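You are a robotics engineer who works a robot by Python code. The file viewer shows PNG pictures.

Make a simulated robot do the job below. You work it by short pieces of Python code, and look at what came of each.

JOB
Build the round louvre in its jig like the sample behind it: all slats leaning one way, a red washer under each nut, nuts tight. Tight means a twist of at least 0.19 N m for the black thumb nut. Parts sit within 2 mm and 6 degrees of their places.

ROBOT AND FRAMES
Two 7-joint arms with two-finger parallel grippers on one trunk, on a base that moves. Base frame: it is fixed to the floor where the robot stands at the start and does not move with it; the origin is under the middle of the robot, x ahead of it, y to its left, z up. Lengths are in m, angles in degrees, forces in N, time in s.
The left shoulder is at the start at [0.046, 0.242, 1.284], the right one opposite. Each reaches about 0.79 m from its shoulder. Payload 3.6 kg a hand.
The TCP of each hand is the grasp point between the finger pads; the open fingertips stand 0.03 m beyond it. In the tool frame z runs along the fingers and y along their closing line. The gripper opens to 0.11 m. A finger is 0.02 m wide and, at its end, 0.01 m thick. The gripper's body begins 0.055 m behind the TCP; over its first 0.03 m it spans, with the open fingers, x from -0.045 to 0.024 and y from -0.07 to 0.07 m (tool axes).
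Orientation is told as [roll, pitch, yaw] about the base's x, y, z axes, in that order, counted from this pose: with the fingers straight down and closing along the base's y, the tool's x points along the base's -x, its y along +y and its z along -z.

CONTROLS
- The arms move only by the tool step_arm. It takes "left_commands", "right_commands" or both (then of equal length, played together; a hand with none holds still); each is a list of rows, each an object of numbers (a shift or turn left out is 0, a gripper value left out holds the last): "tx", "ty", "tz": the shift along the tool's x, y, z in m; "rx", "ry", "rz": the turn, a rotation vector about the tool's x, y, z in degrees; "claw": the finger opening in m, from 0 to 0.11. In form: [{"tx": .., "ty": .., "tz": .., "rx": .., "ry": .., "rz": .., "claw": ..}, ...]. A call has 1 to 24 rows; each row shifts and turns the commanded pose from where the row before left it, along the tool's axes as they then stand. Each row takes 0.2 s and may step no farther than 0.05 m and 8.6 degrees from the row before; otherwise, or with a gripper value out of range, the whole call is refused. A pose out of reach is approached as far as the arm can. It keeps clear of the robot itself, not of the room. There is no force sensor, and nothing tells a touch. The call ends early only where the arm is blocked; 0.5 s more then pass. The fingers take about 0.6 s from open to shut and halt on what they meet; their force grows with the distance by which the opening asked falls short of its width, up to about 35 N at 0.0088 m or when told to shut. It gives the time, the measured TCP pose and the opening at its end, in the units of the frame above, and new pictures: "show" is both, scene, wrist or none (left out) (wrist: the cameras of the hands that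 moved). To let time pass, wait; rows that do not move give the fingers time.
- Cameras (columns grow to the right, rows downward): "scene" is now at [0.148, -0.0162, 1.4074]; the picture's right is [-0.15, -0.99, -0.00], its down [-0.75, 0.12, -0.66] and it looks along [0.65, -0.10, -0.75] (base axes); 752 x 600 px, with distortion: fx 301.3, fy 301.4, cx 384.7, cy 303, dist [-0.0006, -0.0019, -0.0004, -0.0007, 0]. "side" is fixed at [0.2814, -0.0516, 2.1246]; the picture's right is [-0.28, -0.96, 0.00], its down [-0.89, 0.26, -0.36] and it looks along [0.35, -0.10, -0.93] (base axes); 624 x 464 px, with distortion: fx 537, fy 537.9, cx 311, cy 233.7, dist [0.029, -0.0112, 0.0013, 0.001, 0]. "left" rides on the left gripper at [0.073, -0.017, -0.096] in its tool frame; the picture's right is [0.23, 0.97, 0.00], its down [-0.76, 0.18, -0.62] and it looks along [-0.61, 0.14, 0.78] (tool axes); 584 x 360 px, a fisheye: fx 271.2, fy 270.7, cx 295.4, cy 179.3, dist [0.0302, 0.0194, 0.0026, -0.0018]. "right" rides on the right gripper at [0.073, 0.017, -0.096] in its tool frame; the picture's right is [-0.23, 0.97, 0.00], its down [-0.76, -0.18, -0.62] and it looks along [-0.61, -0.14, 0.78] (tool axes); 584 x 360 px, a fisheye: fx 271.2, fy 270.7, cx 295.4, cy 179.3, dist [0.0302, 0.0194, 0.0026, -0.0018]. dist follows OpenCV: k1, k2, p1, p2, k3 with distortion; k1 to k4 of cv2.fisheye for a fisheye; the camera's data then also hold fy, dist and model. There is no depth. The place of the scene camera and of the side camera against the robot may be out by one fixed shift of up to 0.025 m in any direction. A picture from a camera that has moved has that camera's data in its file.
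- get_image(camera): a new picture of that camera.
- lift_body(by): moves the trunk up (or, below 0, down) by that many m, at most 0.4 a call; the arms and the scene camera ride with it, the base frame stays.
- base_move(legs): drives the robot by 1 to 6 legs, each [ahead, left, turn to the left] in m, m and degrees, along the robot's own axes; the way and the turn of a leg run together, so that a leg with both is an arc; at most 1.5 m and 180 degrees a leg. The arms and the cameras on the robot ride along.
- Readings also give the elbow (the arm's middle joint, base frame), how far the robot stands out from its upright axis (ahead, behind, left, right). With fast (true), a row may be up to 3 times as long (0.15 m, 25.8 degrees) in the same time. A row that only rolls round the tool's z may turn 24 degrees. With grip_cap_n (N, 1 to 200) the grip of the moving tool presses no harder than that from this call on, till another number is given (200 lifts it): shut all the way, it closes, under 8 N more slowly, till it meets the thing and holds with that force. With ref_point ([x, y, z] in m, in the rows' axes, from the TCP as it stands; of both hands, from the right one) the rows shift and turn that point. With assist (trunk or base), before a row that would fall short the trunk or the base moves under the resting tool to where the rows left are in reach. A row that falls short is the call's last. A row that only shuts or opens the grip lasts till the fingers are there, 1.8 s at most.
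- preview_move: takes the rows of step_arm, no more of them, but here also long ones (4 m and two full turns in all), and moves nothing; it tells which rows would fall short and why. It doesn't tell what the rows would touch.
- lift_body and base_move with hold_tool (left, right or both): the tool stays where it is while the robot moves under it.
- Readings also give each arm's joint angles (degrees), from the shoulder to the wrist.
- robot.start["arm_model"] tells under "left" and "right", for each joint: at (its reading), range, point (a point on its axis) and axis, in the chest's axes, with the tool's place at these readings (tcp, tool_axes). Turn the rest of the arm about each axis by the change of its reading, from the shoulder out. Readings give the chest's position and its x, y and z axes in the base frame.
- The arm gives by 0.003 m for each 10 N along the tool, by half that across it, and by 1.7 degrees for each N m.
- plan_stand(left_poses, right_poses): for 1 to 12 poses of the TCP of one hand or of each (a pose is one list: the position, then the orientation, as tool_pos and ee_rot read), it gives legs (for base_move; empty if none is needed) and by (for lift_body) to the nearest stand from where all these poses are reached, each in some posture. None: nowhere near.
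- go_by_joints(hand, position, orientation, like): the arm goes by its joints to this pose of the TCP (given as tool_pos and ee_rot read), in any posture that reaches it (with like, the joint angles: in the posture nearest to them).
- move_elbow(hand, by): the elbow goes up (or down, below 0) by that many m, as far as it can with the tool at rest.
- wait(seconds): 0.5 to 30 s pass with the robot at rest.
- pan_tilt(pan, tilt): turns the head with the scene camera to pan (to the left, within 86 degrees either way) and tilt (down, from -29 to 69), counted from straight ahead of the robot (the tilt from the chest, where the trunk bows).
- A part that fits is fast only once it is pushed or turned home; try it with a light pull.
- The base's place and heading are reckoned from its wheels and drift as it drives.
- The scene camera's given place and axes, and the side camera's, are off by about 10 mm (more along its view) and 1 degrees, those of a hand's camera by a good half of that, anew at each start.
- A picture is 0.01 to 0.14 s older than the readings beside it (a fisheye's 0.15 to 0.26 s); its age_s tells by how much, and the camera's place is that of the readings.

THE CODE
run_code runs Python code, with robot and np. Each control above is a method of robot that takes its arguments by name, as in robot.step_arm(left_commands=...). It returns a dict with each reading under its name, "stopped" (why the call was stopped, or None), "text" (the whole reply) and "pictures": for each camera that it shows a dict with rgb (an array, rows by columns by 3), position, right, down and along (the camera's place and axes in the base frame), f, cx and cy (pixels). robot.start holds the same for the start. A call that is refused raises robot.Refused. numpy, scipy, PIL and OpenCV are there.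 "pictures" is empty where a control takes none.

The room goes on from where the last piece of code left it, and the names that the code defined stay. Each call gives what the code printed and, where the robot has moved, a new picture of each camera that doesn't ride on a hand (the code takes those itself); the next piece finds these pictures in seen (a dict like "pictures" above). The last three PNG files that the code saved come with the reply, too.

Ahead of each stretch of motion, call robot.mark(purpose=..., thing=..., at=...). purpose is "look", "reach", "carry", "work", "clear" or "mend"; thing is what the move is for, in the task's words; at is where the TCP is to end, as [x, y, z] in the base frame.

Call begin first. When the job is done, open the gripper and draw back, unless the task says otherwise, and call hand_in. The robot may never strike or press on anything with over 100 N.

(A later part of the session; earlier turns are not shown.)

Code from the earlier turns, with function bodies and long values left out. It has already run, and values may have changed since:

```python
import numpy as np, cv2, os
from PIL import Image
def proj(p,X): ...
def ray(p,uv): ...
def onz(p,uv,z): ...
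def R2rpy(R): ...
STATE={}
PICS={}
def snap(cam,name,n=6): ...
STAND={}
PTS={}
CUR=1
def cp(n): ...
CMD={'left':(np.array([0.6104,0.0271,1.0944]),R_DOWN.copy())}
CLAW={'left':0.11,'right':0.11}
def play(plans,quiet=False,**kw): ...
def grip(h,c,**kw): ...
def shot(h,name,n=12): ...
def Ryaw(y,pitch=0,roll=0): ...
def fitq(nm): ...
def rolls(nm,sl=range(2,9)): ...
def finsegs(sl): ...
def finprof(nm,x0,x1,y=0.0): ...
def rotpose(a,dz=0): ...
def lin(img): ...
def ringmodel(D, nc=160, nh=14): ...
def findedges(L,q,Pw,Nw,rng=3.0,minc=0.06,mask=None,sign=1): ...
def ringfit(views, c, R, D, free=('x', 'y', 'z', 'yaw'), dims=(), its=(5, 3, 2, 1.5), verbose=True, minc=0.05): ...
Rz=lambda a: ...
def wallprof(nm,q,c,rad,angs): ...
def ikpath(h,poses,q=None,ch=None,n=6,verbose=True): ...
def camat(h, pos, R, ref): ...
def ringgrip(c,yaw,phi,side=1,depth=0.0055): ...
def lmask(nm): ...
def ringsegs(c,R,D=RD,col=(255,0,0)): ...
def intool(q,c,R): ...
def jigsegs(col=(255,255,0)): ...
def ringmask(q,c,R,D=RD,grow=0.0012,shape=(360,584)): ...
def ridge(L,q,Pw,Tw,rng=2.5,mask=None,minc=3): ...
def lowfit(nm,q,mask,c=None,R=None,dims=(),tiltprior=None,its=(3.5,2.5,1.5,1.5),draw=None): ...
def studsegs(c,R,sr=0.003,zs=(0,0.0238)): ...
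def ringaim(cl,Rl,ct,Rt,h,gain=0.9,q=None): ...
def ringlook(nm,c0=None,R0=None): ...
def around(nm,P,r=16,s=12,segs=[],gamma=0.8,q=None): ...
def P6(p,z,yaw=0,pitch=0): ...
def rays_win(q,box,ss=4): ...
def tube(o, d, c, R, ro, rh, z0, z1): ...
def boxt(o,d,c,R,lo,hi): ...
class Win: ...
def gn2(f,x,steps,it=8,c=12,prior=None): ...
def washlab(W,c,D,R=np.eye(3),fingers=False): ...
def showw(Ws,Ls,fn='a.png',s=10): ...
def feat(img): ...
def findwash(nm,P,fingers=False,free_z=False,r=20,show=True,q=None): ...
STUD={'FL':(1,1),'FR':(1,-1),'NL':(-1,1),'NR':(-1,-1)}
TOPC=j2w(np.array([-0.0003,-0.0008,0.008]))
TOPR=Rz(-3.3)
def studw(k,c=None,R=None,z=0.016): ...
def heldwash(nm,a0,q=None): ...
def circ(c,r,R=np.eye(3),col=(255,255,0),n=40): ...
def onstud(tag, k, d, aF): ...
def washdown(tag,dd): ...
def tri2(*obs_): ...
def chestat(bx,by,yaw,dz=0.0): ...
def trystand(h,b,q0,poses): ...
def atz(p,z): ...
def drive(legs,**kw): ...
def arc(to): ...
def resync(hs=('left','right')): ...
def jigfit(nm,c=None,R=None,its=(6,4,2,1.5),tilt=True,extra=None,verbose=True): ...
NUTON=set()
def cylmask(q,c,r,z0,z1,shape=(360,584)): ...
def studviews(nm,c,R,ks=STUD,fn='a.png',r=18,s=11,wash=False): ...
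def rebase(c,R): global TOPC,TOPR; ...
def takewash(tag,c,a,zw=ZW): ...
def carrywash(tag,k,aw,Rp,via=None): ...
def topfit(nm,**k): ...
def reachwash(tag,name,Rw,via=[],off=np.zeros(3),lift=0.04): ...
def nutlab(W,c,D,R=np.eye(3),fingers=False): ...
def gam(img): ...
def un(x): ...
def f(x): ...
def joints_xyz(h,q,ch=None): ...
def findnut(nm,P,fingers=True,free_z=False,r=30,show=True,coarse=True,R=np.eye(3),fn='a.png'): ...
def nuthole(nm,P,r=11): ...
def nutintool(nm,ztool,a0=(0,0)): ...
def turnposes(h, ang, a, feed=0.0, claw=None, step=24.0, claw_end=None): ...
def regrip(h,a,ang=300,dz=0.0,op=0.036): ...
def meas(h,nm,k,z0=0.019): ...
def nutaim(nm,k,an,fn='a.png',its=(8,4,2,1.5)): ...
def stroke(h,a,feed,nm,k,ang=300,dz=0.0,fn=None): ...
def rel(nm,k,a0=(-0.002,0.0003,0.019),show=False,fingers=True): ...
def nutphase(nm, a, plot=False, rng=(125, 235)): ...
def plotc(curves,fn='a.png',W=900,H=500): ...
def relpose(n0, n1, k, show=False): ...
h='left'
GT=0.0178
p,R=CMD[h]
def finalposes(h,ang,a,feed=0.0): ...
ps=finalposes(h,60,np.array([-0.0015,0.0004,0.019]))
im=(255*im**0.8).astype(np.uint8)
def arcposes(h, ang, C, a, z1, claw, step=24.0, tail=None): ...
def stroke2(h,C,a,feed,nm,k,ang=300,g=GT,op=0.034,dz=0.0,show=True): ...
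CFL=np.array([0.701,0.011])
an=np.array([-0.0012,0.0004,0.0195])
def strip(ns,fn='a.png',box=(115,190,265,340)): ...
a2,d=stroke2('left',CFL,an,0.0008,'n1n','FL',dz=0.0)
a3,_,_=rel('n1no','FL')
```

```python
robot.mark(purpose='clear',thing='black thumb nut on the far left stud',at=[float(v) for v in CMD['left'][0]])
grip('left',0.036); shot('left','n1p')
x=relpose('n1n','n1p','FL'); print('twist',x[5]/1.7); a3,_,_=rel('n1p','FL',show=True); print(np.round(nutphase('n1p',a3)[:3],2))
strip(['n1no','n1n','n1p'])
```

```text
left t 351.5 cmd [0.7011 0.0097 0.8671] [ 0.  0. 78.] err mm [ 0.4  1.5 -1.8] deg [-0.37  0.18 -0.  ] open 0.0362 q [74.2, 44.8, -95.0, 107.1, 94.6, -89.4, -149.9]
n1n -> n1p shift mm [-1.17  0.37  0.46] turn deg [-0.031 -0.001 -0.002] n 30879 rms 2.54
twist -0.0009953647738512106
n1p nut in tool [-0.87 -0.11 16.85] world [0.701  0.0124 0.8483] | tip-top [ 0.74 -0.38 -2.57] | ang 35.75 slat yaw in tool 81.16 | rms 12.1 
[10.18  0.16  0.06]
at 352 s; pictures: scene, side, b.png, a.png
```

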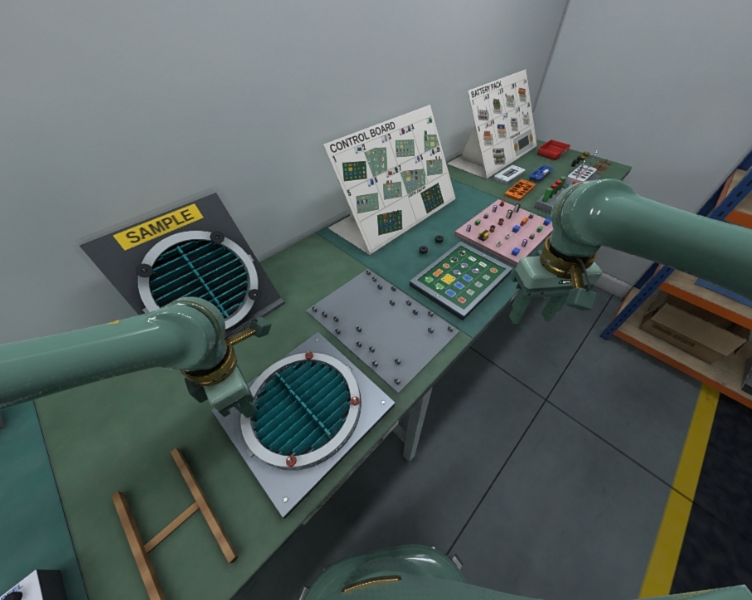

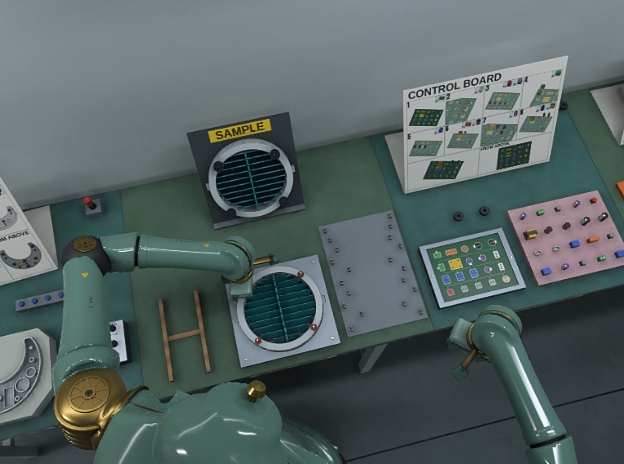

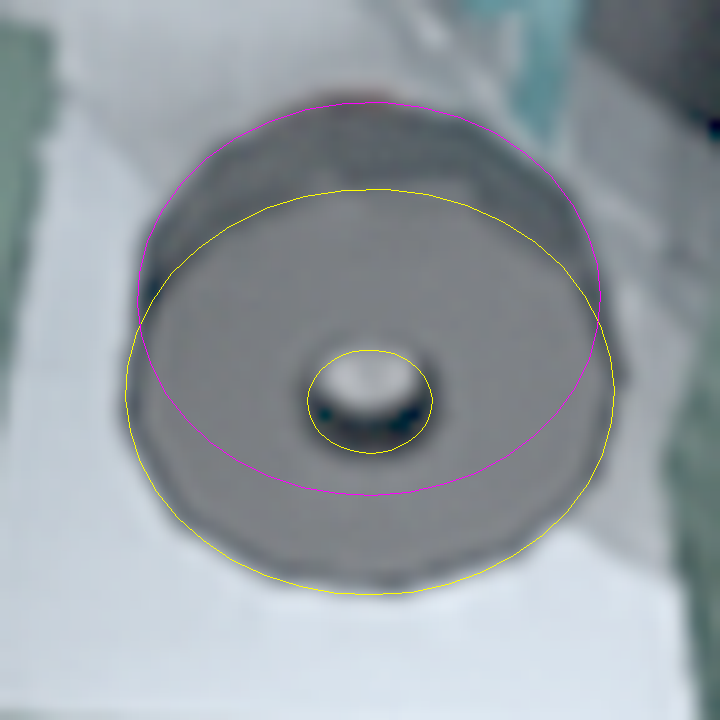

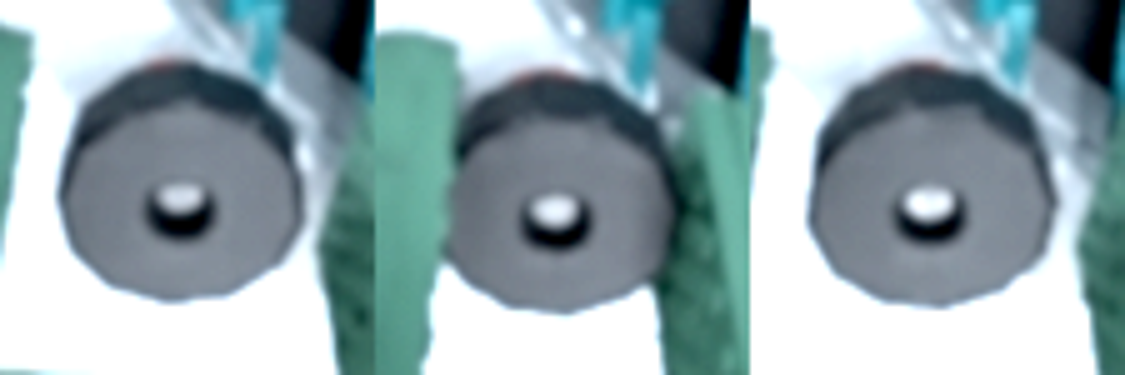

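```python
print([k for k in PICS if k.startswith('n')])
def tile(n,a,r=17,s=9,lo=10,hi=130):
    q=cp(n); tp,tR=q['T']; u=proj(q,(tp+tR@(np.array(a)*1e-3))[None])[0]
    M=np.array([[1/s,0,u[0]-r],[0,1/s,u[1]-2.2*r]]); im=cv2.warpAffine(PICS[n]['rgb'],M,(2*r*s,int(3*r*s)),flags=cv2.INTER_CUBIC|cv2.WARP_INVERSE_MAP).astype(float)
    im=(255*np.clip((im-lo)/(hi-lo),0,1)**0.7).astype(np.uint8); cv2.putText(im,n,(4,16),0,0.6,(255,255,0),1); return im
L=[('n1c',(-1.81,.41,21.19)),('n1f',(-1.85,.37,19.05)),('n1g',(-4.3,.1,18.96)),('n1h',(-1.51,1.8,17.58)),('n1k',(-1.76,.47,20.92)),('n1mo',(-1.69,-1.25,19.23)),('n1m',(-2.23,.39,19.77)),('n1no',(-1.06,-.06,17.88)),('n1n',(-2.65,.13,18.37)),('n1p',(-.87,-.11,16.85))]
T=[tile(n,a) for n,a in L]
Image.fromarray(np.vstack([np.hstack(T[:5]),np.hstack(T[5:])])).save('a.png')
for n in ['n1d','n1ms','n1ns']:
    a3,_,_=rel(n,'FL'); print(np.round(nutphase(n,a3,rng=(135,225))[:3],2))
```

```text
['n1c', 'n1d', 'n1e', 'n1f', 'n1g', 'n1h', 'n1i', 'n1j', 'n1k', 'n1mo', 'n1ms', 'n1m', 'n1no', 'n1ns', 'n1n', 'n1p']
n1d nut in tool [-0.52  0.24 17.7 ] world [0.7016 0.0102 0.8509] | tip-top [ 0.99  1.08 -6.59] | ang -24.27 slat yaw in tool 20.64 | rms 10.3 
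[7.25 0.14 0.04]
n1ms nut in tool [-1.11  0.26 18.66] world [0.7009 0.0115 0.8487] | tip-top [ 0.37  0.55 -3.75] | ang -24.29 slat yaw in tool 20.58 | rms 9.9 
[-7.05  0.19  0.03]
n1ns nut in tool [-1.93  0.68 16.88] world [0.7009 0.0118 0.8497] | tip-top [ 1.56  0.19 -4.29] | ang -24.73 slat yaw in tool 20.79 | rms 10.9 
[-4.34  0.15  0.05]
at 352 s; pictures: a.png
```

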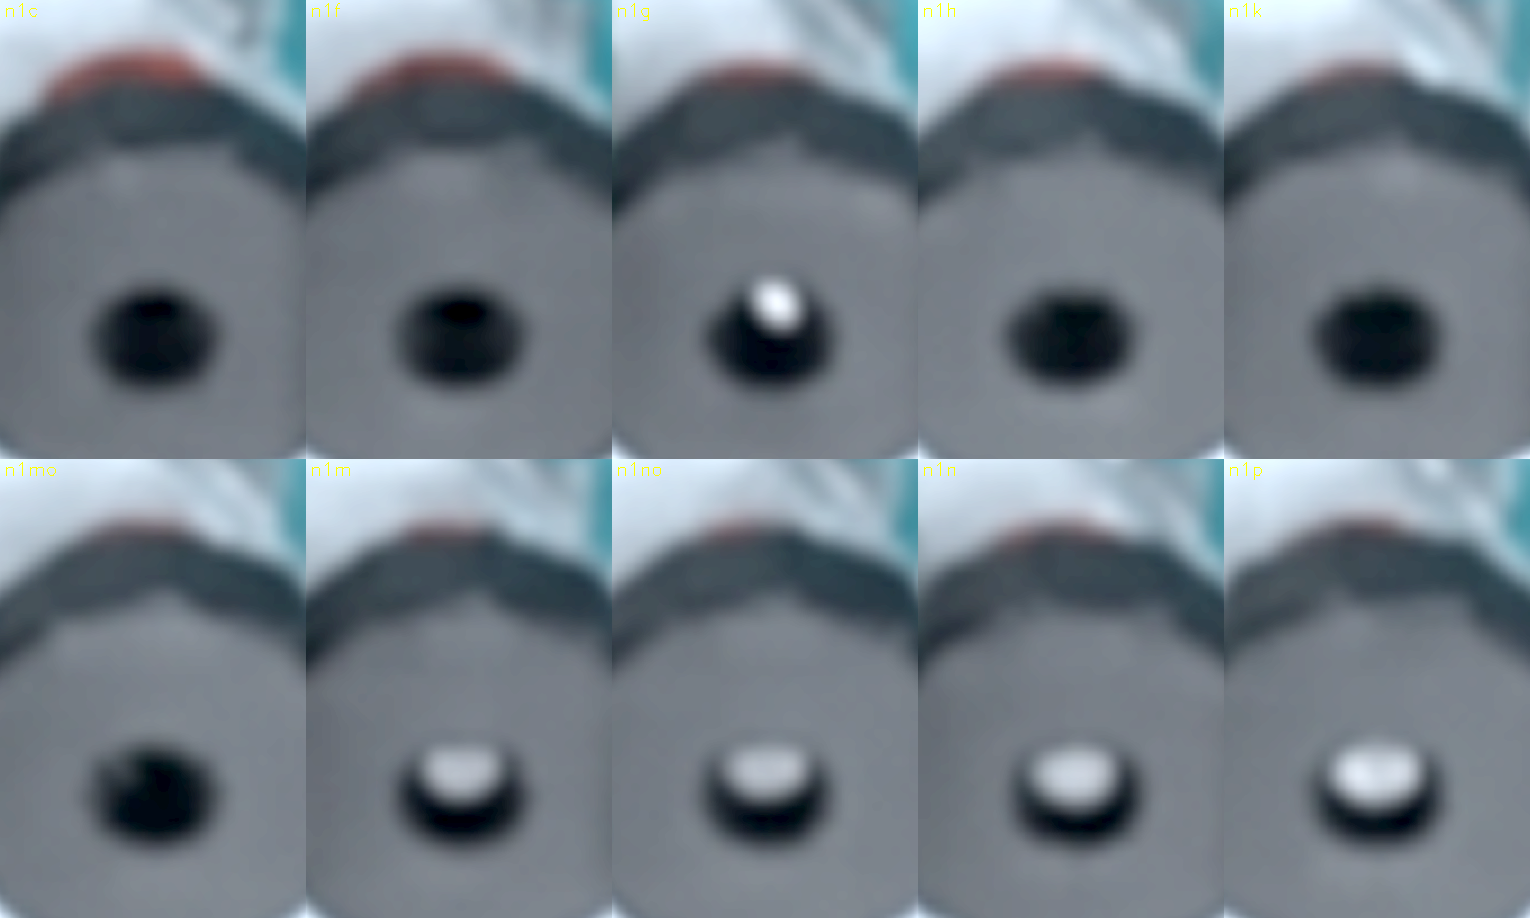

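```python
robot.mark(purpose='work',thing='black thumb nut on the far left stud',at=[float(v) for v in CMD['left'][0]])
GT=0.0185
def stroke3(h,C,a,feed,nm,k,back=315,ang=315,g=None,op=0.036,dz=0.0,show=False):
    g=GT if g is None else g
    if CLAW[h]<0.03: grip(h,op)
    z=CMD[h][0][2]+dz
    play({h:arcposes(h,-back,C,a,z,op)},quiet=True,fast=True)
    grip(h,g); shot(h,nm+'s')
    ps=arcposes(h,ang,C,a,z-feed,g)
    play({h:ps+[ps[-1]]*3},fast=True)
    shot(h,nm); a2,d,c_=rel(nm,k,show=show); print('phase',np.round(nutphase(nm,a2)[:3],2))
    return a2,d
CFL=np.array([0.7010,0.0112])
a2,d=stroke3('left',CFL,an,0.0007,'n1q','FL',dz=0.0005)
a3,_,_=rel('n1qs','FL'); print(np.round(nutphase('n1qs',a3,rng=(135,225))[:3],2))
Image.fromarray(np.hstack([T[7],T[9],tile('n1qs',a3*1000),tile('n1q',a2*1000)])).save('a.png')
```

```text
left t 355.4 cmd [0.7002 0.0102 0.8676] [ 0.  0. 33.] err mm [ 1.2  1.4 -0.8] deg [-0.11 -0.19  0.2 ] open 0.0233 q [80.6, 43.7, -103.6, 106.9, 94.9, -83.6, 165.2]
left t 359.3 cmd [0.7011 0.0099 0.8669] [ 0.  0. 78.] err mm [ 0.4  0.9 -2.5] deg [0.04 0.2  0.  ] open 0.024 q [73.6, 44.4, -94.8, 106.3, 94.8, -89.8, -150.1]
n1q nut in tool [-1.36  0.23 17.05] world [0.7004 0.0122 0.8472] | tip-top [ 0.42 -0.8  -1.58] | ang 35.5 slat yaw in tool 81.04 | rms 12.0 
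phase [11.95  0.16  0.06]
n1qs nut in tool [-1.53  0.29 18.03] world [0.7023 0.0129 0.8483] | tip-top [ 0.37  0.18 -2.53] | ang -9.09 slat yaw in tool 35.92 | rms 9.1 
[-6.15  0.18  0.05]
at 359 s; pictures: scene, side, a.png
```

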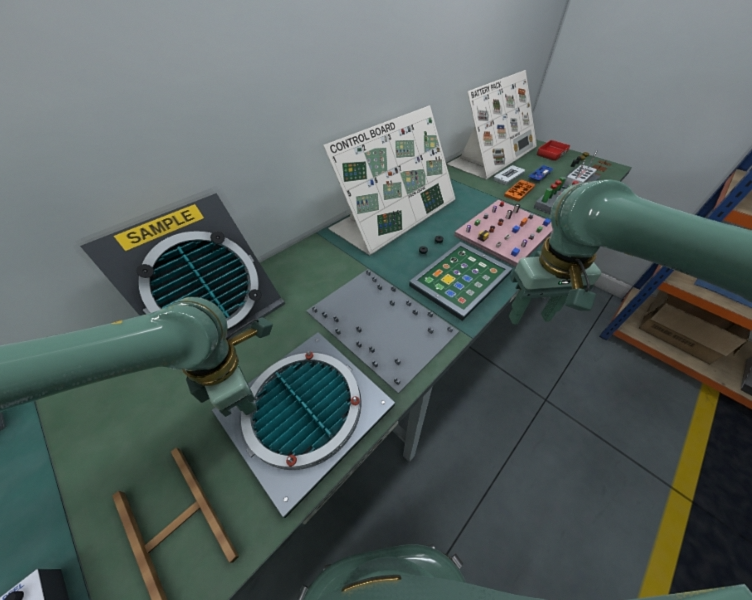

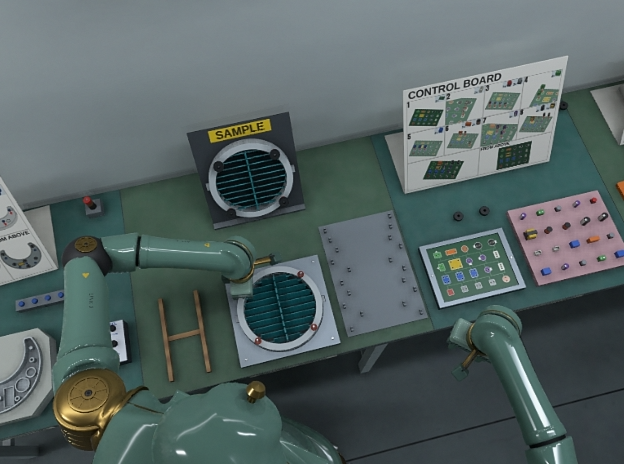

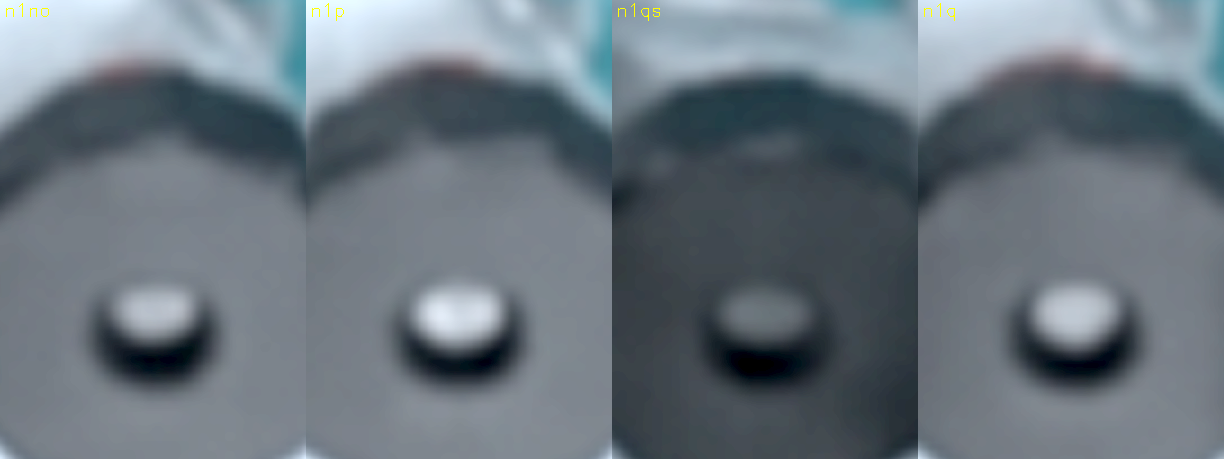

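```python
h='left'
p,R=CMD[h]; c=p+R@np.array([an[0],an[1],0])
ps=[(c-(Rz(-f_)@R)@np.array([an[0],an[1],0]),Rz(-f_)@R,CLAW[h]) for f_ in (4.5,7.5,9)]
play({h:ps+[ps[-1]]*2})
shot(h,'n1r'); a2,d,c_=rel('n1r','FL'); print('phase',np.round(nutphase('n1r',a2)[:3],2))
robot.mark(purpose='clear',thing='black thumb nut on the far left stud',at=[float(v) for v in CMD['left'][0]])
grip(h,0.04); shot(h,'n1t'); x=relpose('n1r','n1t','FL'); print('twist',x[5]/1.7)
a3,_,_=rel('n1t','FL'); print(np.round(nutphase('n1t',a3)[:3],2))
```

```text
left t 360.4 cmd [0.7009 0.0099 0.8669] [ 0.  0. 69.] err mm [ 0.5  0.8 -2.5] deg [-0.16 -0.15  0.6 ] open 0.0236 q [73.3, 44.5, -94.4, 106.5, 94.3, -89.8, -158.2]
n1r nut in tool [-1.43  0.16 16.79] world [0.7018 0.0131 0.8479] | tip-top [ 0.24 -0.4  -1.96] | ang 27.77 slat yaw in tool 73.0 | rms 13.1 
phase [5.14 0.13 0.06]
left t 361.1 cmd [0.7009 0.0099 0.8669] [ 0.  0. 69.] err mm [ 0.5  0.9 -2.5] deg [-0.09  0.04  0.  ] open 0.0403 q [73.3, 44.5, -94.4, 106.5, 94.5, -89.9, -159.0]
n1r -> n1t shift mm [-0.26  0.38  0.55] turn deg [-0.08  -0.02   0.647] n 28174 rms 3.08
twist 0.380348727905463
n1t nut in tool [-0.41 -0.27 14.94] world [0.7014 0.0117 0.849 ] | tip-top [ 0.38  0.5  -3.24] | ang 27.38 slat yaw in tool 72.3 | rms 11.8 
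[4.84 0.14 0.04]
at 361 s; pictures: scene, side
```

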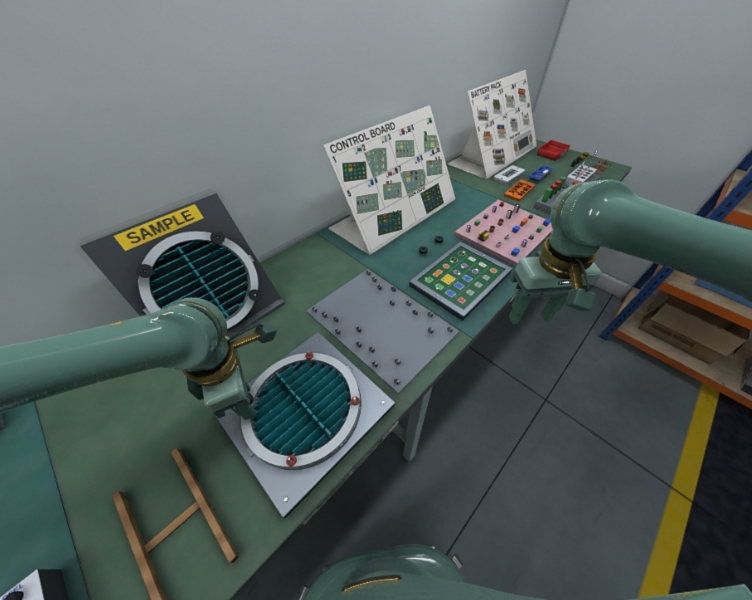

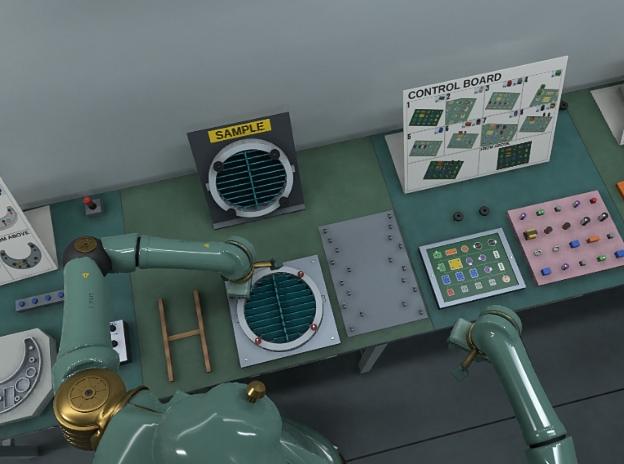

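```python
NUTON.add('FL') if isinstance(NUTON,set) else NUTON.append('FL')
print({k:np.round(studw(k,TOPC,TOPR),4) for k in STUD}, NUTON, CUR, STAND.get(CUR))
```

```text
{'FL': array([0.7022, 0.0095, 0.8451]), 'FR': array([ 0.6951, -0.1289,  0.8451]), 'NL': array([0.5637, 0.0165, 0.8451]), 'NR': array([ 0.5567, -0.1219,  0.8451])} {'FL'} 1 None
at 361 s; pictures: none, as the robot has not moved
```

```python
print({k:np.round(v,3).tolist() for k,v in PTS.items()})
print([(k,PICS[k]['cam'],np.round(PICS[k]['base'],2).tolist()) for k in PICS if PICS[k]['cam'] in('scene','side')])
snap('side','sd9',12); PICS['sd9']['stand']=CUR; snap('scene','sc9',12); PICS['sc9']['stand']=CUR
im=PICS['sd9']['rgb'][40:260,420:624]; im=(255*(im/255.)**0.6).astype(np.uint8)
Image.fromarray(im).resize((204*5,220*5),Image.BICUBIC).save('a.png')
im=PICS['sc9']['rgb'][60:300,380:660]; im=(255*(im/255.)**0.6).astype(np.uint8)
Image.fromarray(im).resize((280*4,240*4),Image.BICUBIC).save('b.png')
```

```text
{'b_nl': [0.534, 0.058, 0.81], 'b_nr': [0.522, -0.158, 0.812], 'b_fr': [0.726, -0.168, 0.813], 'w0': [0.563, 0.337, 0.801], 'h_nl': [0.571, 0.263, 0.82], 'h_nr': [0.564, 0.125, 0.819], 'h_fl': [0.71, 0.257, 0.818], 'nL': [0.948, 0.379, 0.812], 'pc_nl': [0.518, 0.074, 0.811], 'pc_nr': [0.506, -0.174, 0.81], 't_nl': [0.516, -0.196, 0.801], 't_nr': [0.505, -0.404, 0.801], 't_fl': [0.817, -0.211, 0.803], 'pc_fr': [0.741, -0.185, 0.81], 'b_fl': [0.736, 0.047, 0.812], 'pc_fl': [0.753, 0.062, 0.811], 'h_fr': [0.703, 0.118, 0.818], 'w1': [0.802, 0.204, 0.801], 'w2': [0.913, 0.192, 0.8], 'nR1': [0.736, -0.58, 0.81], 'nR2': [0.731, -0.652, 0.81], 'cb_l': [0.599, -0.449, 0.817], 'cb_fl': [0.685, -0.447, 0.814], 'cb_nl': [0.516, -0.436, 0.813], 'w3': [1.03, 0.244, 0.801], 'f1': [0.527, -0.3, 0.829], 'f2':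 [0.557, -0.302, 0.83], 'f3': [0.588, -0.304, 0.828], 'f4': [0.617, -0.305, 0.828], 'f5': [0.647, -0.307, 0.829], 'f6': [0.677, -0.308, 0.83], 'f7': [0.707, -0.31, 0.829], 'f8': [0.737, -0.311, 0.829], 'f9': [0.766, -0.313, 0.831], 'f10': [0.796, -0.314, 0.829], 'f6n': [0.67, -0.307, 0.83], 'f6f': [0.685, -0.309, 0.827], 'f6b': [0.67, -0.307, 0.806], 'f5n': [0.64, -0.306, 0.83], 'f5f': [0.654, -0.307, 0.829], 'f5b': [0.64, -0.306, 0.805], 'f7n': [0.703, -0.309, 0.827], 'f7f': [0.716, -0.311, 0.827], 'f7b': [0.7, -0.308, 0.807], 'e6m': [0.675, -0.369, 0.813], 'e6p': [0.681, -0.248, 0.814], 'l6m': [0.67, -0.34, 0.807], 'l6p': [0.673, -0.275, 0.805], 'u6m': [0.679, -0.341, 0.82], 'u6p': [0.681, -0.275, 0.824], 'e4p': [0.621, -0.228, 0.816], 'l4p': [0.615, -0.245, 0.805], 'u4p': [0.625, -0.245, 0.818], 'e5p': [0.651, -0.219, 0.818], 'l5p': [0.645, -0.232, 0.806], 'u5p': [0.655, -0.232, 0.819], 'e7p': [0.71, -0.213, 0.819], 'u7p': [0.716, -0.222, 0.819], 'e8p': [0.739, -0.235, 0.819], 'e9p': [0.766, -0.227, 0.822], 'e5m': [0.643, -0.395, 0.813], 'e4m': [0.613, -0.382, 0.815], 'e3m': [0.582, -0.4, 0.814], 's2m': [0.583, -0.138, 0.821], 's3m': [0.6, -0.145, 0.821], 's4m': [0.616, -0.149, 0.821], 's5m': [0.633, -0.15, 0.821], 's6m': [0.651, -0.148, 0.821], 's7m': [0.668, -0.143, 0.821], 's0p': [0.556, 0.006, 0.821], 's2p': [0.592, 0.032, 0.821], 's3p': [0.609, 0.037, 0.821], 's4p': [0.626, 0.04, 0.821], 's5p': [0.643, 0.039, 0.821], 's6p': [0.66, 0.035, 0.821], 's7p': [0.677, 0.027, 0.821], 's8p': [0.693, 0.016, 0.821], 's9p': [0.709, -0.002, 0.821], 's8m': [0.685, -0.133, 0.821], 's9m': [0.703, -0.117, 0.821], 's1p': [0.574, 0.022, 0.821], 'T4m': [0.613, -0.38, 0.815], 'T4p': [0.621, -0.23, 0.815], 'T5m': [0.643, -0.392, 0.815], 'T5p': [0.652, -0.221, 0.815], 'T6m': [0.674, -0.367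, 0.815], 'T6p': [0.68, -0.25, 0.816], 'T7m': [0.702, -0.404, 0.816], 'T7p': [0.712, -0.215, 0.815]}
[('S0', 'side', [0.0, -0.0, 0.1]), ('C0', 'scene', [0.0, -0.0, 0.1]), ('C1', 'scene', [0.2, -0.0, 0.1]), ('S1', 'side', [0.2, -0.0, 0.1]), ('C2', 'scene', [0.2, -0.0, 0.1]), ('C3', 'scene', [0.2, -0.0, 0.1]), ('Ct0', 'scene', [0.2, -0.0, 0.1]), ('St0', 'side', [0.2, -0.0, 0.1]), ('CB', 'scene', [0.25, 0.13, -40.2]), ('SB', 'side', [0.25, 0.13, -40.2])]
at 361 s; pictures: a.png, b.png
```

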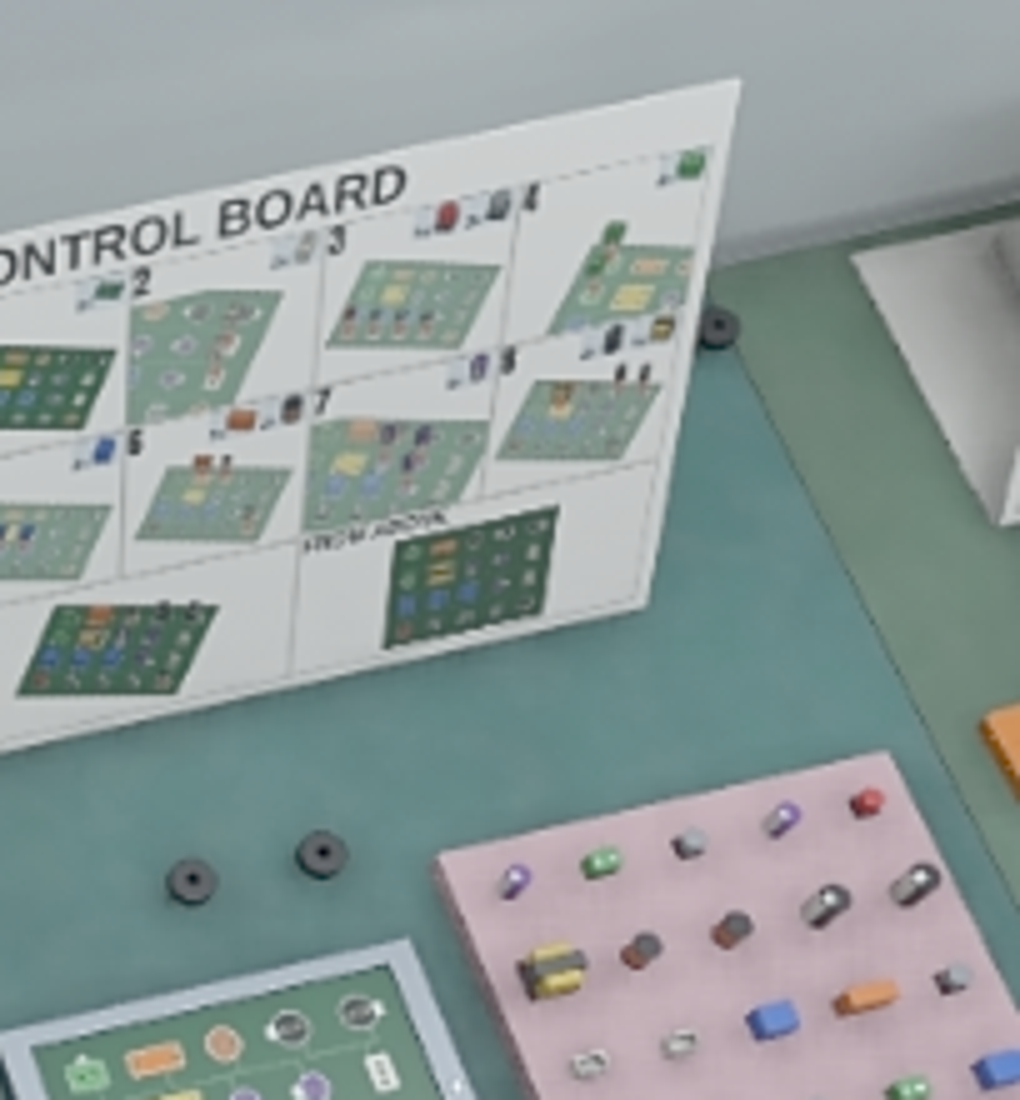

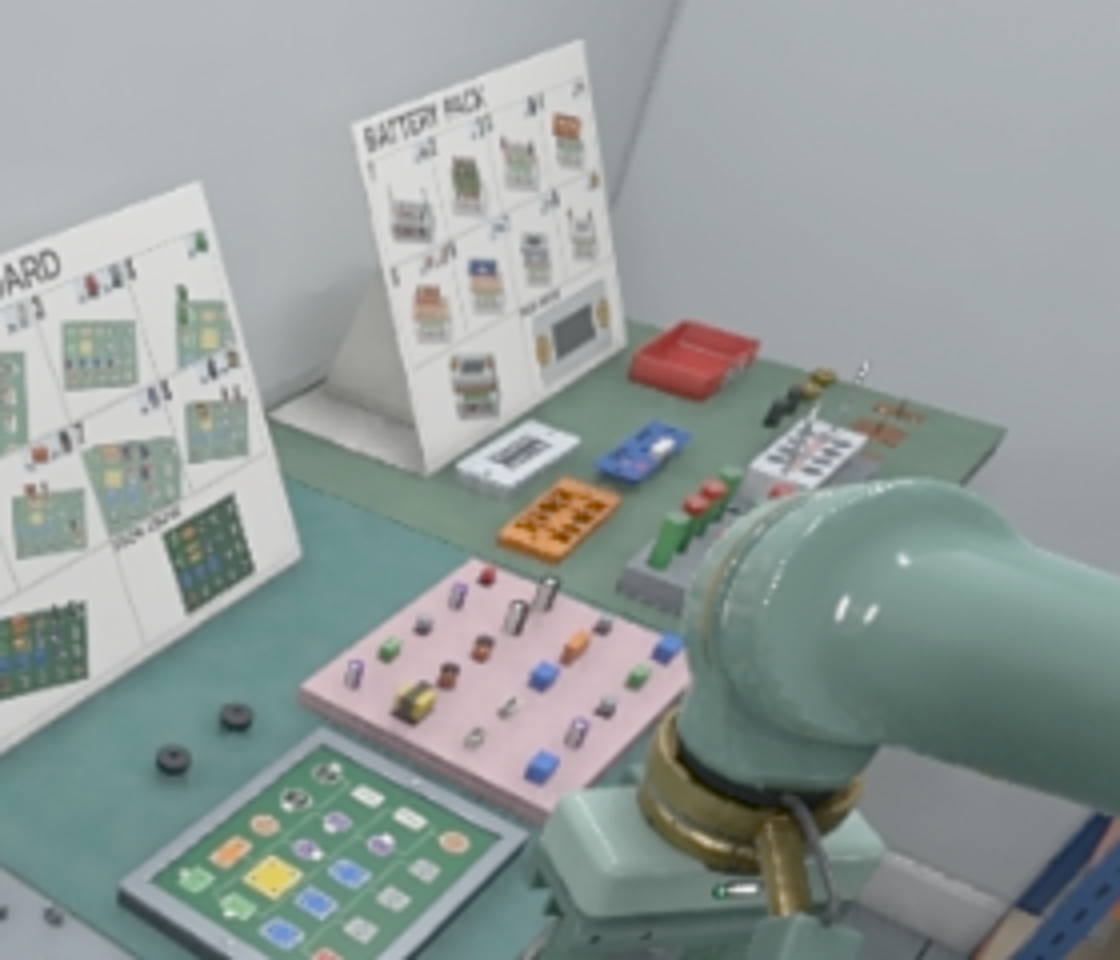

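```python
qs=cp('sd9'); qc=cp('sc9')
def tri(obs):
    A=np.zeros((3,3));b=np.zeros(3);Ls=[]
    for q,u in obs:
        d=np.asarray(ray(q,np.array([u],float))).reshape(3); d/=np.linalg.norm(d); M=np.eye(3)-np.outer(d,d); A+=M; b+=M@q['position']; Ls.append((M,q['position']))
    P=np.linalg.solve(A,b); return P,[round(float(np.linalg.norm(M@(P-o))*1000),1) for M,o in Ls]
for n,u,v in [('sign tr',(567.6,55.6),(429.1,105.1)),('sign br',(548.8,160.6),(454.9,198.6)),('bat bl',(590,91.2),(447.1,163.1)),('bat fl',(620.4,144.4),(486.1,177.6)),('nR1',(458.0,215.6),(423.0,249.2)),('nR2',(484.2,210.2),(438.6,238.5))]:
    print(n,tri([(qs,u),(qc,v)]))
print('n4',onz(qs,np.array([[563.2,104.8]]),0.8115),'nR1',onz(qs,np.array([[458.0,215.6]]),0.8115),'nR2',onz(qs,np.array([[484.2,210.2]]),0.8115))
print('back edge',onz(qs,np.array([[420+720/5,40+268/5],[420+1010/5,40+200/5]]),0.7985))
print('bat top-left ray',[np.round(np.asarray(onz(qc,np.array([[467.6,90.9]]),z)).ravel(),3) for z in (1.0,1.05,1.1)])
```

```text
sign tr (array([ 0.9738, -0.8978,  1.0603]), [6.0, 6.0])
sign br (array([ 0.8226, -0.8911,  0.8021]), [6.0, 6.0])
bat bl (array([ 0.9989, -1.1093,  0.8019]), [6.5, 6.5])
bat fl (array([ 0.8143, -1.1068,  0.8001]), [8.7, 8.7])
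nR1 (array([ 0.737 , -0.5812,  0.8097]), [4.2, 4.2])
nR2 (array([ 0.7325, -0.6554,  0.8074]), [4.9, 4.9])
n4 [[ 0.9681 -1.0085  0.8115]] nR1 [[ 0.7325 -0.5822  0.8115]] nR2 [[ 0.7266 -0.6553  0.8115]]
back edge [[ 1.0096 -1.0381  0.7985]
 [ 1.0025 -1.2231  0.7985]]
bat top-left ray [array([ 1.088, -1.331,  1.   ]), array([ 0.989, -1.147,  1.05 ]), array([ 0.891, -0.962,  1.1  ])]
at 361 s; pictures: none, as the robot has not moved
```

```python
print(STATE['stands out'], STATE['right_joint angles'], CMD['right'][0], R2rpy(CMD['right'][1]))
N4=np.array([0.968,-1.008,0.8115]); NR1=np.array([0.7325,-0.582,0.8115]); NR2=np.array([0.7266,-0.655,0.8115])
q0=STATE['right_joint angles']
for pitch in (15,-15): print(pitch,Ryaw(-3,pitch)[:,2])
for b in [(0.27,-0.78,30),(0.27,-0.82,35),(0.25,-0.85,45),(0.29,-0.76,20)]:
    print(b,'shoulder',np.round(chestat(*b)[0]+chestat(*b)[1]@np.array([0,-0.242,0]),3))
    trystand('right',b,q0,[('park',(0.70,-1.0,0.97),Ryaw(-3,0)),('n4',(0.9625,-1.008,0.833),Ryaw(-3,-15))])
for b in [(0.20,-0.07,20),(0.20,-0.08,30),(0.19,-0.10,30),(0.18,-0.13,35),(0.2,-0.06,40)]:
    print(b,'leg dist',round(np.hypot(b[0]-0.5,b[1]+0.32),3))
    trystand('right',b,q0,[('nR2',atz(NR2,0.833),Ryaw(-3)),('nR1',atz(NR1,0.833),Ryaw(-3))]+[(k,atz(studw(k,TOPC,TOPR),0.87),Ryaw(20)) for k in ('FR','NR','NL')])
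```

```text
[0.514, 0.305, 0.505, 0.57] [70.3, 60.0, -71.6, 102.9, 111.2, -107.5, 78.6] [ 0.3912 -0.4191  0.9591] [  0.       0.     -43.4001]
15 [-0.2585  0.0135 -0.9659]
-15 [ 0.2585 -0.0135 -0.9659]
(0.27, -0.78, 30) shoulder [ 0.427 -0.967  1.235]
   park [56, 103, -73, 138, 102, -82, 95] m 6 e 0.0 ahead [ 0.26 -0.41]
   n4 [53, 66, -70, 72, 86, -64, 61] m 70 e 0.0 ahead [ 0.49 -0.54]
(0.27, -0.82, 35) shoulder [ 0.443 -0.993  1.235]
   park [55, 104, -73, 142, 100, -81, 103] m 2 e 0.0 ahead [ 0.25 -0.39]
   n4 [52, 70, -72, 77, 85, -63, 69] m 67 e 0.0 ahead [ 0.46 -0.55]
(0.25, -0.85, 45) shoulder [ 0.45  -0.99   1.235]
   park [49, 115, -75, 142, 97, -68, 100] m 2 e 1.97 ahead [ 0.21 -0.42]
   n4 [47, 80, -74, 79, 88, -54, 70] m 65 e 0.0 ahead [ 0.39 -0.62]
(0.29, -0.76, 20) shoulder [ 0.412 -0.971  1.235]
   park [60, 90, -71, 135, 106, -94, 98] m 9 e 0.0 ahead [ 0.3  -0.37]
   n4 [57, 54, -67, 67, 83, -71, 59] m 65 e 0.0 ahead [ 0.55 -0.46]
(0.2, -0.07, 20) leg dist 0.391
   nR2 [37, 76, -63, 41, 126, -72, 0] m 38 e 0.0 ahead [ 0.29 -0.73]
   nR1 [34, 81, -61, 63, 116, -67, 19] m 48 e 0.0 ahead [ 0.33 -0.66]
   FR [57, 45, -70, 103, 95, -105, 87] m 41 e 0.0 ahead [ 0.45 -0.22]
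   NR [55, 47, -82, 128, 89, -108, 114] m 16 e 0.0 ahead [ 0.32 -0.17]
   NL [65, 22, -88, 107, 94, -108, 119] m 37 e 0.0 ahead [ 0.37 -0.04]
(0.2, -0.08, 30) leg dist 0.384
   nR2 [34, 89, -92, 48, 157, -55, -15] m 7 e 0.0 ahead [ 0.17 -0.76]
   nR1 [36, 94, -86, 69, 135, -49, 6] m 29 e 0.0 ahead [ 0.21 -0.7 ]
   FR [51, 58, -67, 111, 94, -100, 91] m 33 e 0.0 ahead [ 0.4  -0.29]
   NR [47, 57, -77, 135, 85, -106, 119] m 9 e 0.0 ahead [ 0.29 -0.21]
   NL [61, 32, -84, 114, 93, -110, 126] m 30 e 0.0 ahead [ 0.36 -0.1 ]
(0.19, -0.1, 30) leg dist 0.38
   nR2 [37, 89, -90, 52, 150, -55, -9] m 14 e 0.0 ahead [ 0.19 -0.75]
   nR1 [37, 93, -84, 71, 130, -50, 13] m 34 e 0.0 ahead [ 0.23 -0.69]
   FR [55, 55, -69, 107, 95, -100, 91] m 37 e 0.0 ahead [ 0.42 -0.28]
   NR [52, 54, -80, 131, 87, -105, 119] m 13 e 0.0 ahead [ 0.31 -0.2 ]
   NL [64, 29, -85, 109, 94, -108, 124] m 35 e 0.0 ahead [ 0.38 -0.09]
(0.18, -0.13, 35) leg dist 0.372
   nR2 [48, 94, -108, 58, 154, -48, -10] m 10 e 0.0 ahead [ 0.15 -0.74]
   nR1 [45, 97, -96, 75, 131, -45, 13] m 33 e 0.0 ahead [ 0.19 -0.69]
   FR [56, 57, -72, 107, 95, -97, 93] m 37 e 0.0 ahead [ 0.42 -0.29]
   NR [53, 55, -80, 130, 87, -103, 122] m 14 e 0.0 ahead [ 0.31 -0.21]
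   NL [64, 31, -84, 107, 94, -106, 125] m 37 e 0.0 ahead [ 0.4 -0.1]
(0.2, -0.06, 40) leg dist 0.397
   nR2 [81, 103, -145, 53, 162, -49, -23] m 2 e 27.24 ahead [ 0.02 -0.79]
   nR1 [88, 106, -140, 62, 142, -50, -6] m 7 e 0.0 ahead [ 0.07 -0.74]
   FR [57, 79, -83, 120, 89, -80, 89] m 24 e 0.0 ahead [ 0.34 -0.37]
   NR [33, 74, -70, 142, 75, -94, 118] m 2 e 3.92 ahead [ 0.23 -0.28]
   NL [51, 47, -76, 126, 90, -111, 131] m 18 e 0.0 ahead [ 0.33 -0.18]
at 361 s; pictures: none, as the robot has not moved
```

```python
def legclr(b,leg=(0.50,-0.32)):
    v=(Rz(-b[2])@np.array([leg[0]-b[0],leg[1]-b[1],0]))[:2]
    poly=np.array([(0.2,0.15),(0.2,0.29),(0.0,0.30),(-0.2,0.25),(-0.305,0.1),(-0.305,-0.1),(-0.2,-0.25),(0.0,-0.30),(0.2,-0.29),(0.2,-0.15)],np.float32)
    return -cv2.pointPolygonTest(poly*1000,(float(v[0]*1000),float(v[1]*1000)),True)/1000-0.03
for b in [(0.15,-0.18,15),(0.17,-0.14,15),(0.13,-0.2,20),(0.17,-0.2,8),(0.16,-0.12,20)]:
    print(b,'leg',round(legclr(b),3))
    trystand('right',b,q0,[('nR2',atz(NR2,0.833),Ryaw(-3)),('nR1',atz(NR1,0.833),Ryaw(-3))]+[(k,atz(studw(k,TOPC,TOPR),0.87),Ryaw(20)) for k in ('FR','NR','NL')])
def arcpts(b0,b1,n=12):
    th=b1[2]-b0[2]; D=Rz(-b0[2])@np.array([b1[0]-b0[0],b1[1]-b0[1],0]); v=Rz(-th/2)@D/np.sinc(th/360); out=[]
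    for f in np.linspace(0,1,n+1):
        d=Rz(b0[2]+th*f/2)@v*f*np.sinc(th*f/360); out.append((b0[0]+d[0],b0[1]+d[1],b0[2]+th*f))
    return out
B0=STATE['robot x, y, heading']
for way in [[B0,(0.27,-0.78,30)],[B0,(0.12,-0.3,0),(0.27,-0.78,30)],[B0,(0.12,-0.45,10),(0.27,-0.78,30)]]:
    pts=sum([arcpts(way[i],way[i+1]) for i in range(len(way)-1)],[]); print(way[1:],[round(legclr(p),2) for p in pts[::2]],'min x',round(min(p[0] for p in pts),2))
im=PICS['C0']['rgb']; Image.fromarray((255*(im/255.)**0.6).astype(np.uint8)).resize((1128,900)).save('a.png')
im=PICS['sc9']['rgb']; Image.fromarray((255*(im/255.)**0.6).astype(np.uint8)).resize((1128,900)).save('b.png')
```

```text
(0.15, -0.18, 15) leg 0.072
   nR2 [50, 64, -60, 52, 106, -82, 26] m 50 e 0.0 ahead [ 0.43 -0.61]
   nR1 [50, 62, -60, 64, 101, -84, 41] m 62 e 0.0 ahead [ 0.46 -0.54]
   FR [67, 15, -74, 68, 94, -104, 78] m 38 e 0.0 ahead [ 0.54 -0.09]
   NR [66, 21, -86, 100, 95, -106, 107] m 44 e 0.0 ahead [ 0.41 -0.05]
   NL [69, -5, -85, 66, 94, -104, 99] m 18 e 0.0 ahead [0.45 0.08]
(0.17, -0.14, 15) leg 0.042
   nR2 [48, 67, -60, 50, 109, -79, 19] m 48 e 0.0 ahead [ 0.4  -0.64]
   nR1 [47, 67, -59, 65, 104, -81, 35] m 60 e 0.0 ahead [ 0.43 -0.57]
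   FR [65, 24, -75, 81, 96, -105, 82] m 47 e 0.0 ahead [ 0.51 -0.13]
   NR [65, 29, -87, 110, 94, -107, 110] m 34 e 0.0 ahead [ 0.38 -0.08]
   NL [69, 3, -88, 82, 96, -105, 107] m 26 e 0.0 ahead [0.42 0.05]
(0.13, -0.2, 20) leg 0.077
   nR2 [47, 68, -61, 54, 109, -79, 27] m 52 e 0.0 ahead [ 0.41 -0.63]
   nR1 [48, 66, -60, 65, 103, -81, 42] m 61 e 0.0 ahead [ 0.44 -0.57]
   FR [67, 18, -72, 66, 95, -104, 77] m 41 e 0.0 ahead [ 0.56 -0.13]
   NR [66, 24, -84, 98, 95, -106, 107] m 46 e 0.0 ahead [ 0.43 -0.07]
   NL [69, -3, -82, 63, 94, -103, 98] m 20 e 0.0 ahead [0.48 0.06]
(0.17, -0.2, 8) leg 0.08
   nR2 [55, 57, -62, 57, 101, -86, 33] m 55 e 0.0 ahead [ 0.49 -0.53]
   nR1 [55, 53, -62, 66, 97, -89, 47] m 64 e 0.0 ahead [ 0.5  -0.46]
   FR [69, 2, -76, 58, 93, -103, 75] m 25 e 0.0 ahead [ 0.53 -0.  ]
   NR [67, 9, -88, 92, 95, -107, 106] m 32 e 0.0 ahead [0.39 0.02]
   NL [67, -20, -85, 52, 92, -103, 93] m 3 e 0.0 ahead [0.42 0.16]
(0.16, -0.12, 20) leg 0.023
   nR2 [43, 71, -60, 43, 117, -76, 11] m 41 e 0.0 ahead [ 0.35 -0.7 ]
   nR1 [41, 74, -58, 61, 109, -75, 28] m 55 e 0.0 ahead [ 0.38 -0.63]
   FR [63, 35, -72, 88, 96, -105, 83] m 56 e 0.0 ahead [ 0.5  -0.19]
   NR [61, 38, -84, 115, 93, -106, 110] m 29 e 0.0 ahead [ 0.37 -0.14]
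   NL [68, 13, -86, 90, 96, -105, 110] m 36 e 0.0 ahead [ 0.43 -0.01]
[(0.27, -0.78, 30)] [0.25, 0.2, 0.17, 0.15, 0.15, 0.17, 0.2] min x 0.11
[(0.12, -0.3, 0), (0.27, -0.78, 30)] [0.25, 0.23, 0.21, 0.19, 0.17, 0.16, 0.15, 0.15, 0.15, 0.15, 0.16, 0.17, 0.19] min x 0.12
[(0.12, -0.45, 10), (0.27, -0.78, 30)] [0.25, 0.22, 0.2, 0.18, 0.17, 0.17, 0.17, 0.17, 0.17, 0.17, 0.18, 0.18, 0.19] min x 0.1
at 361 s; pictures: a.png, b.png
```

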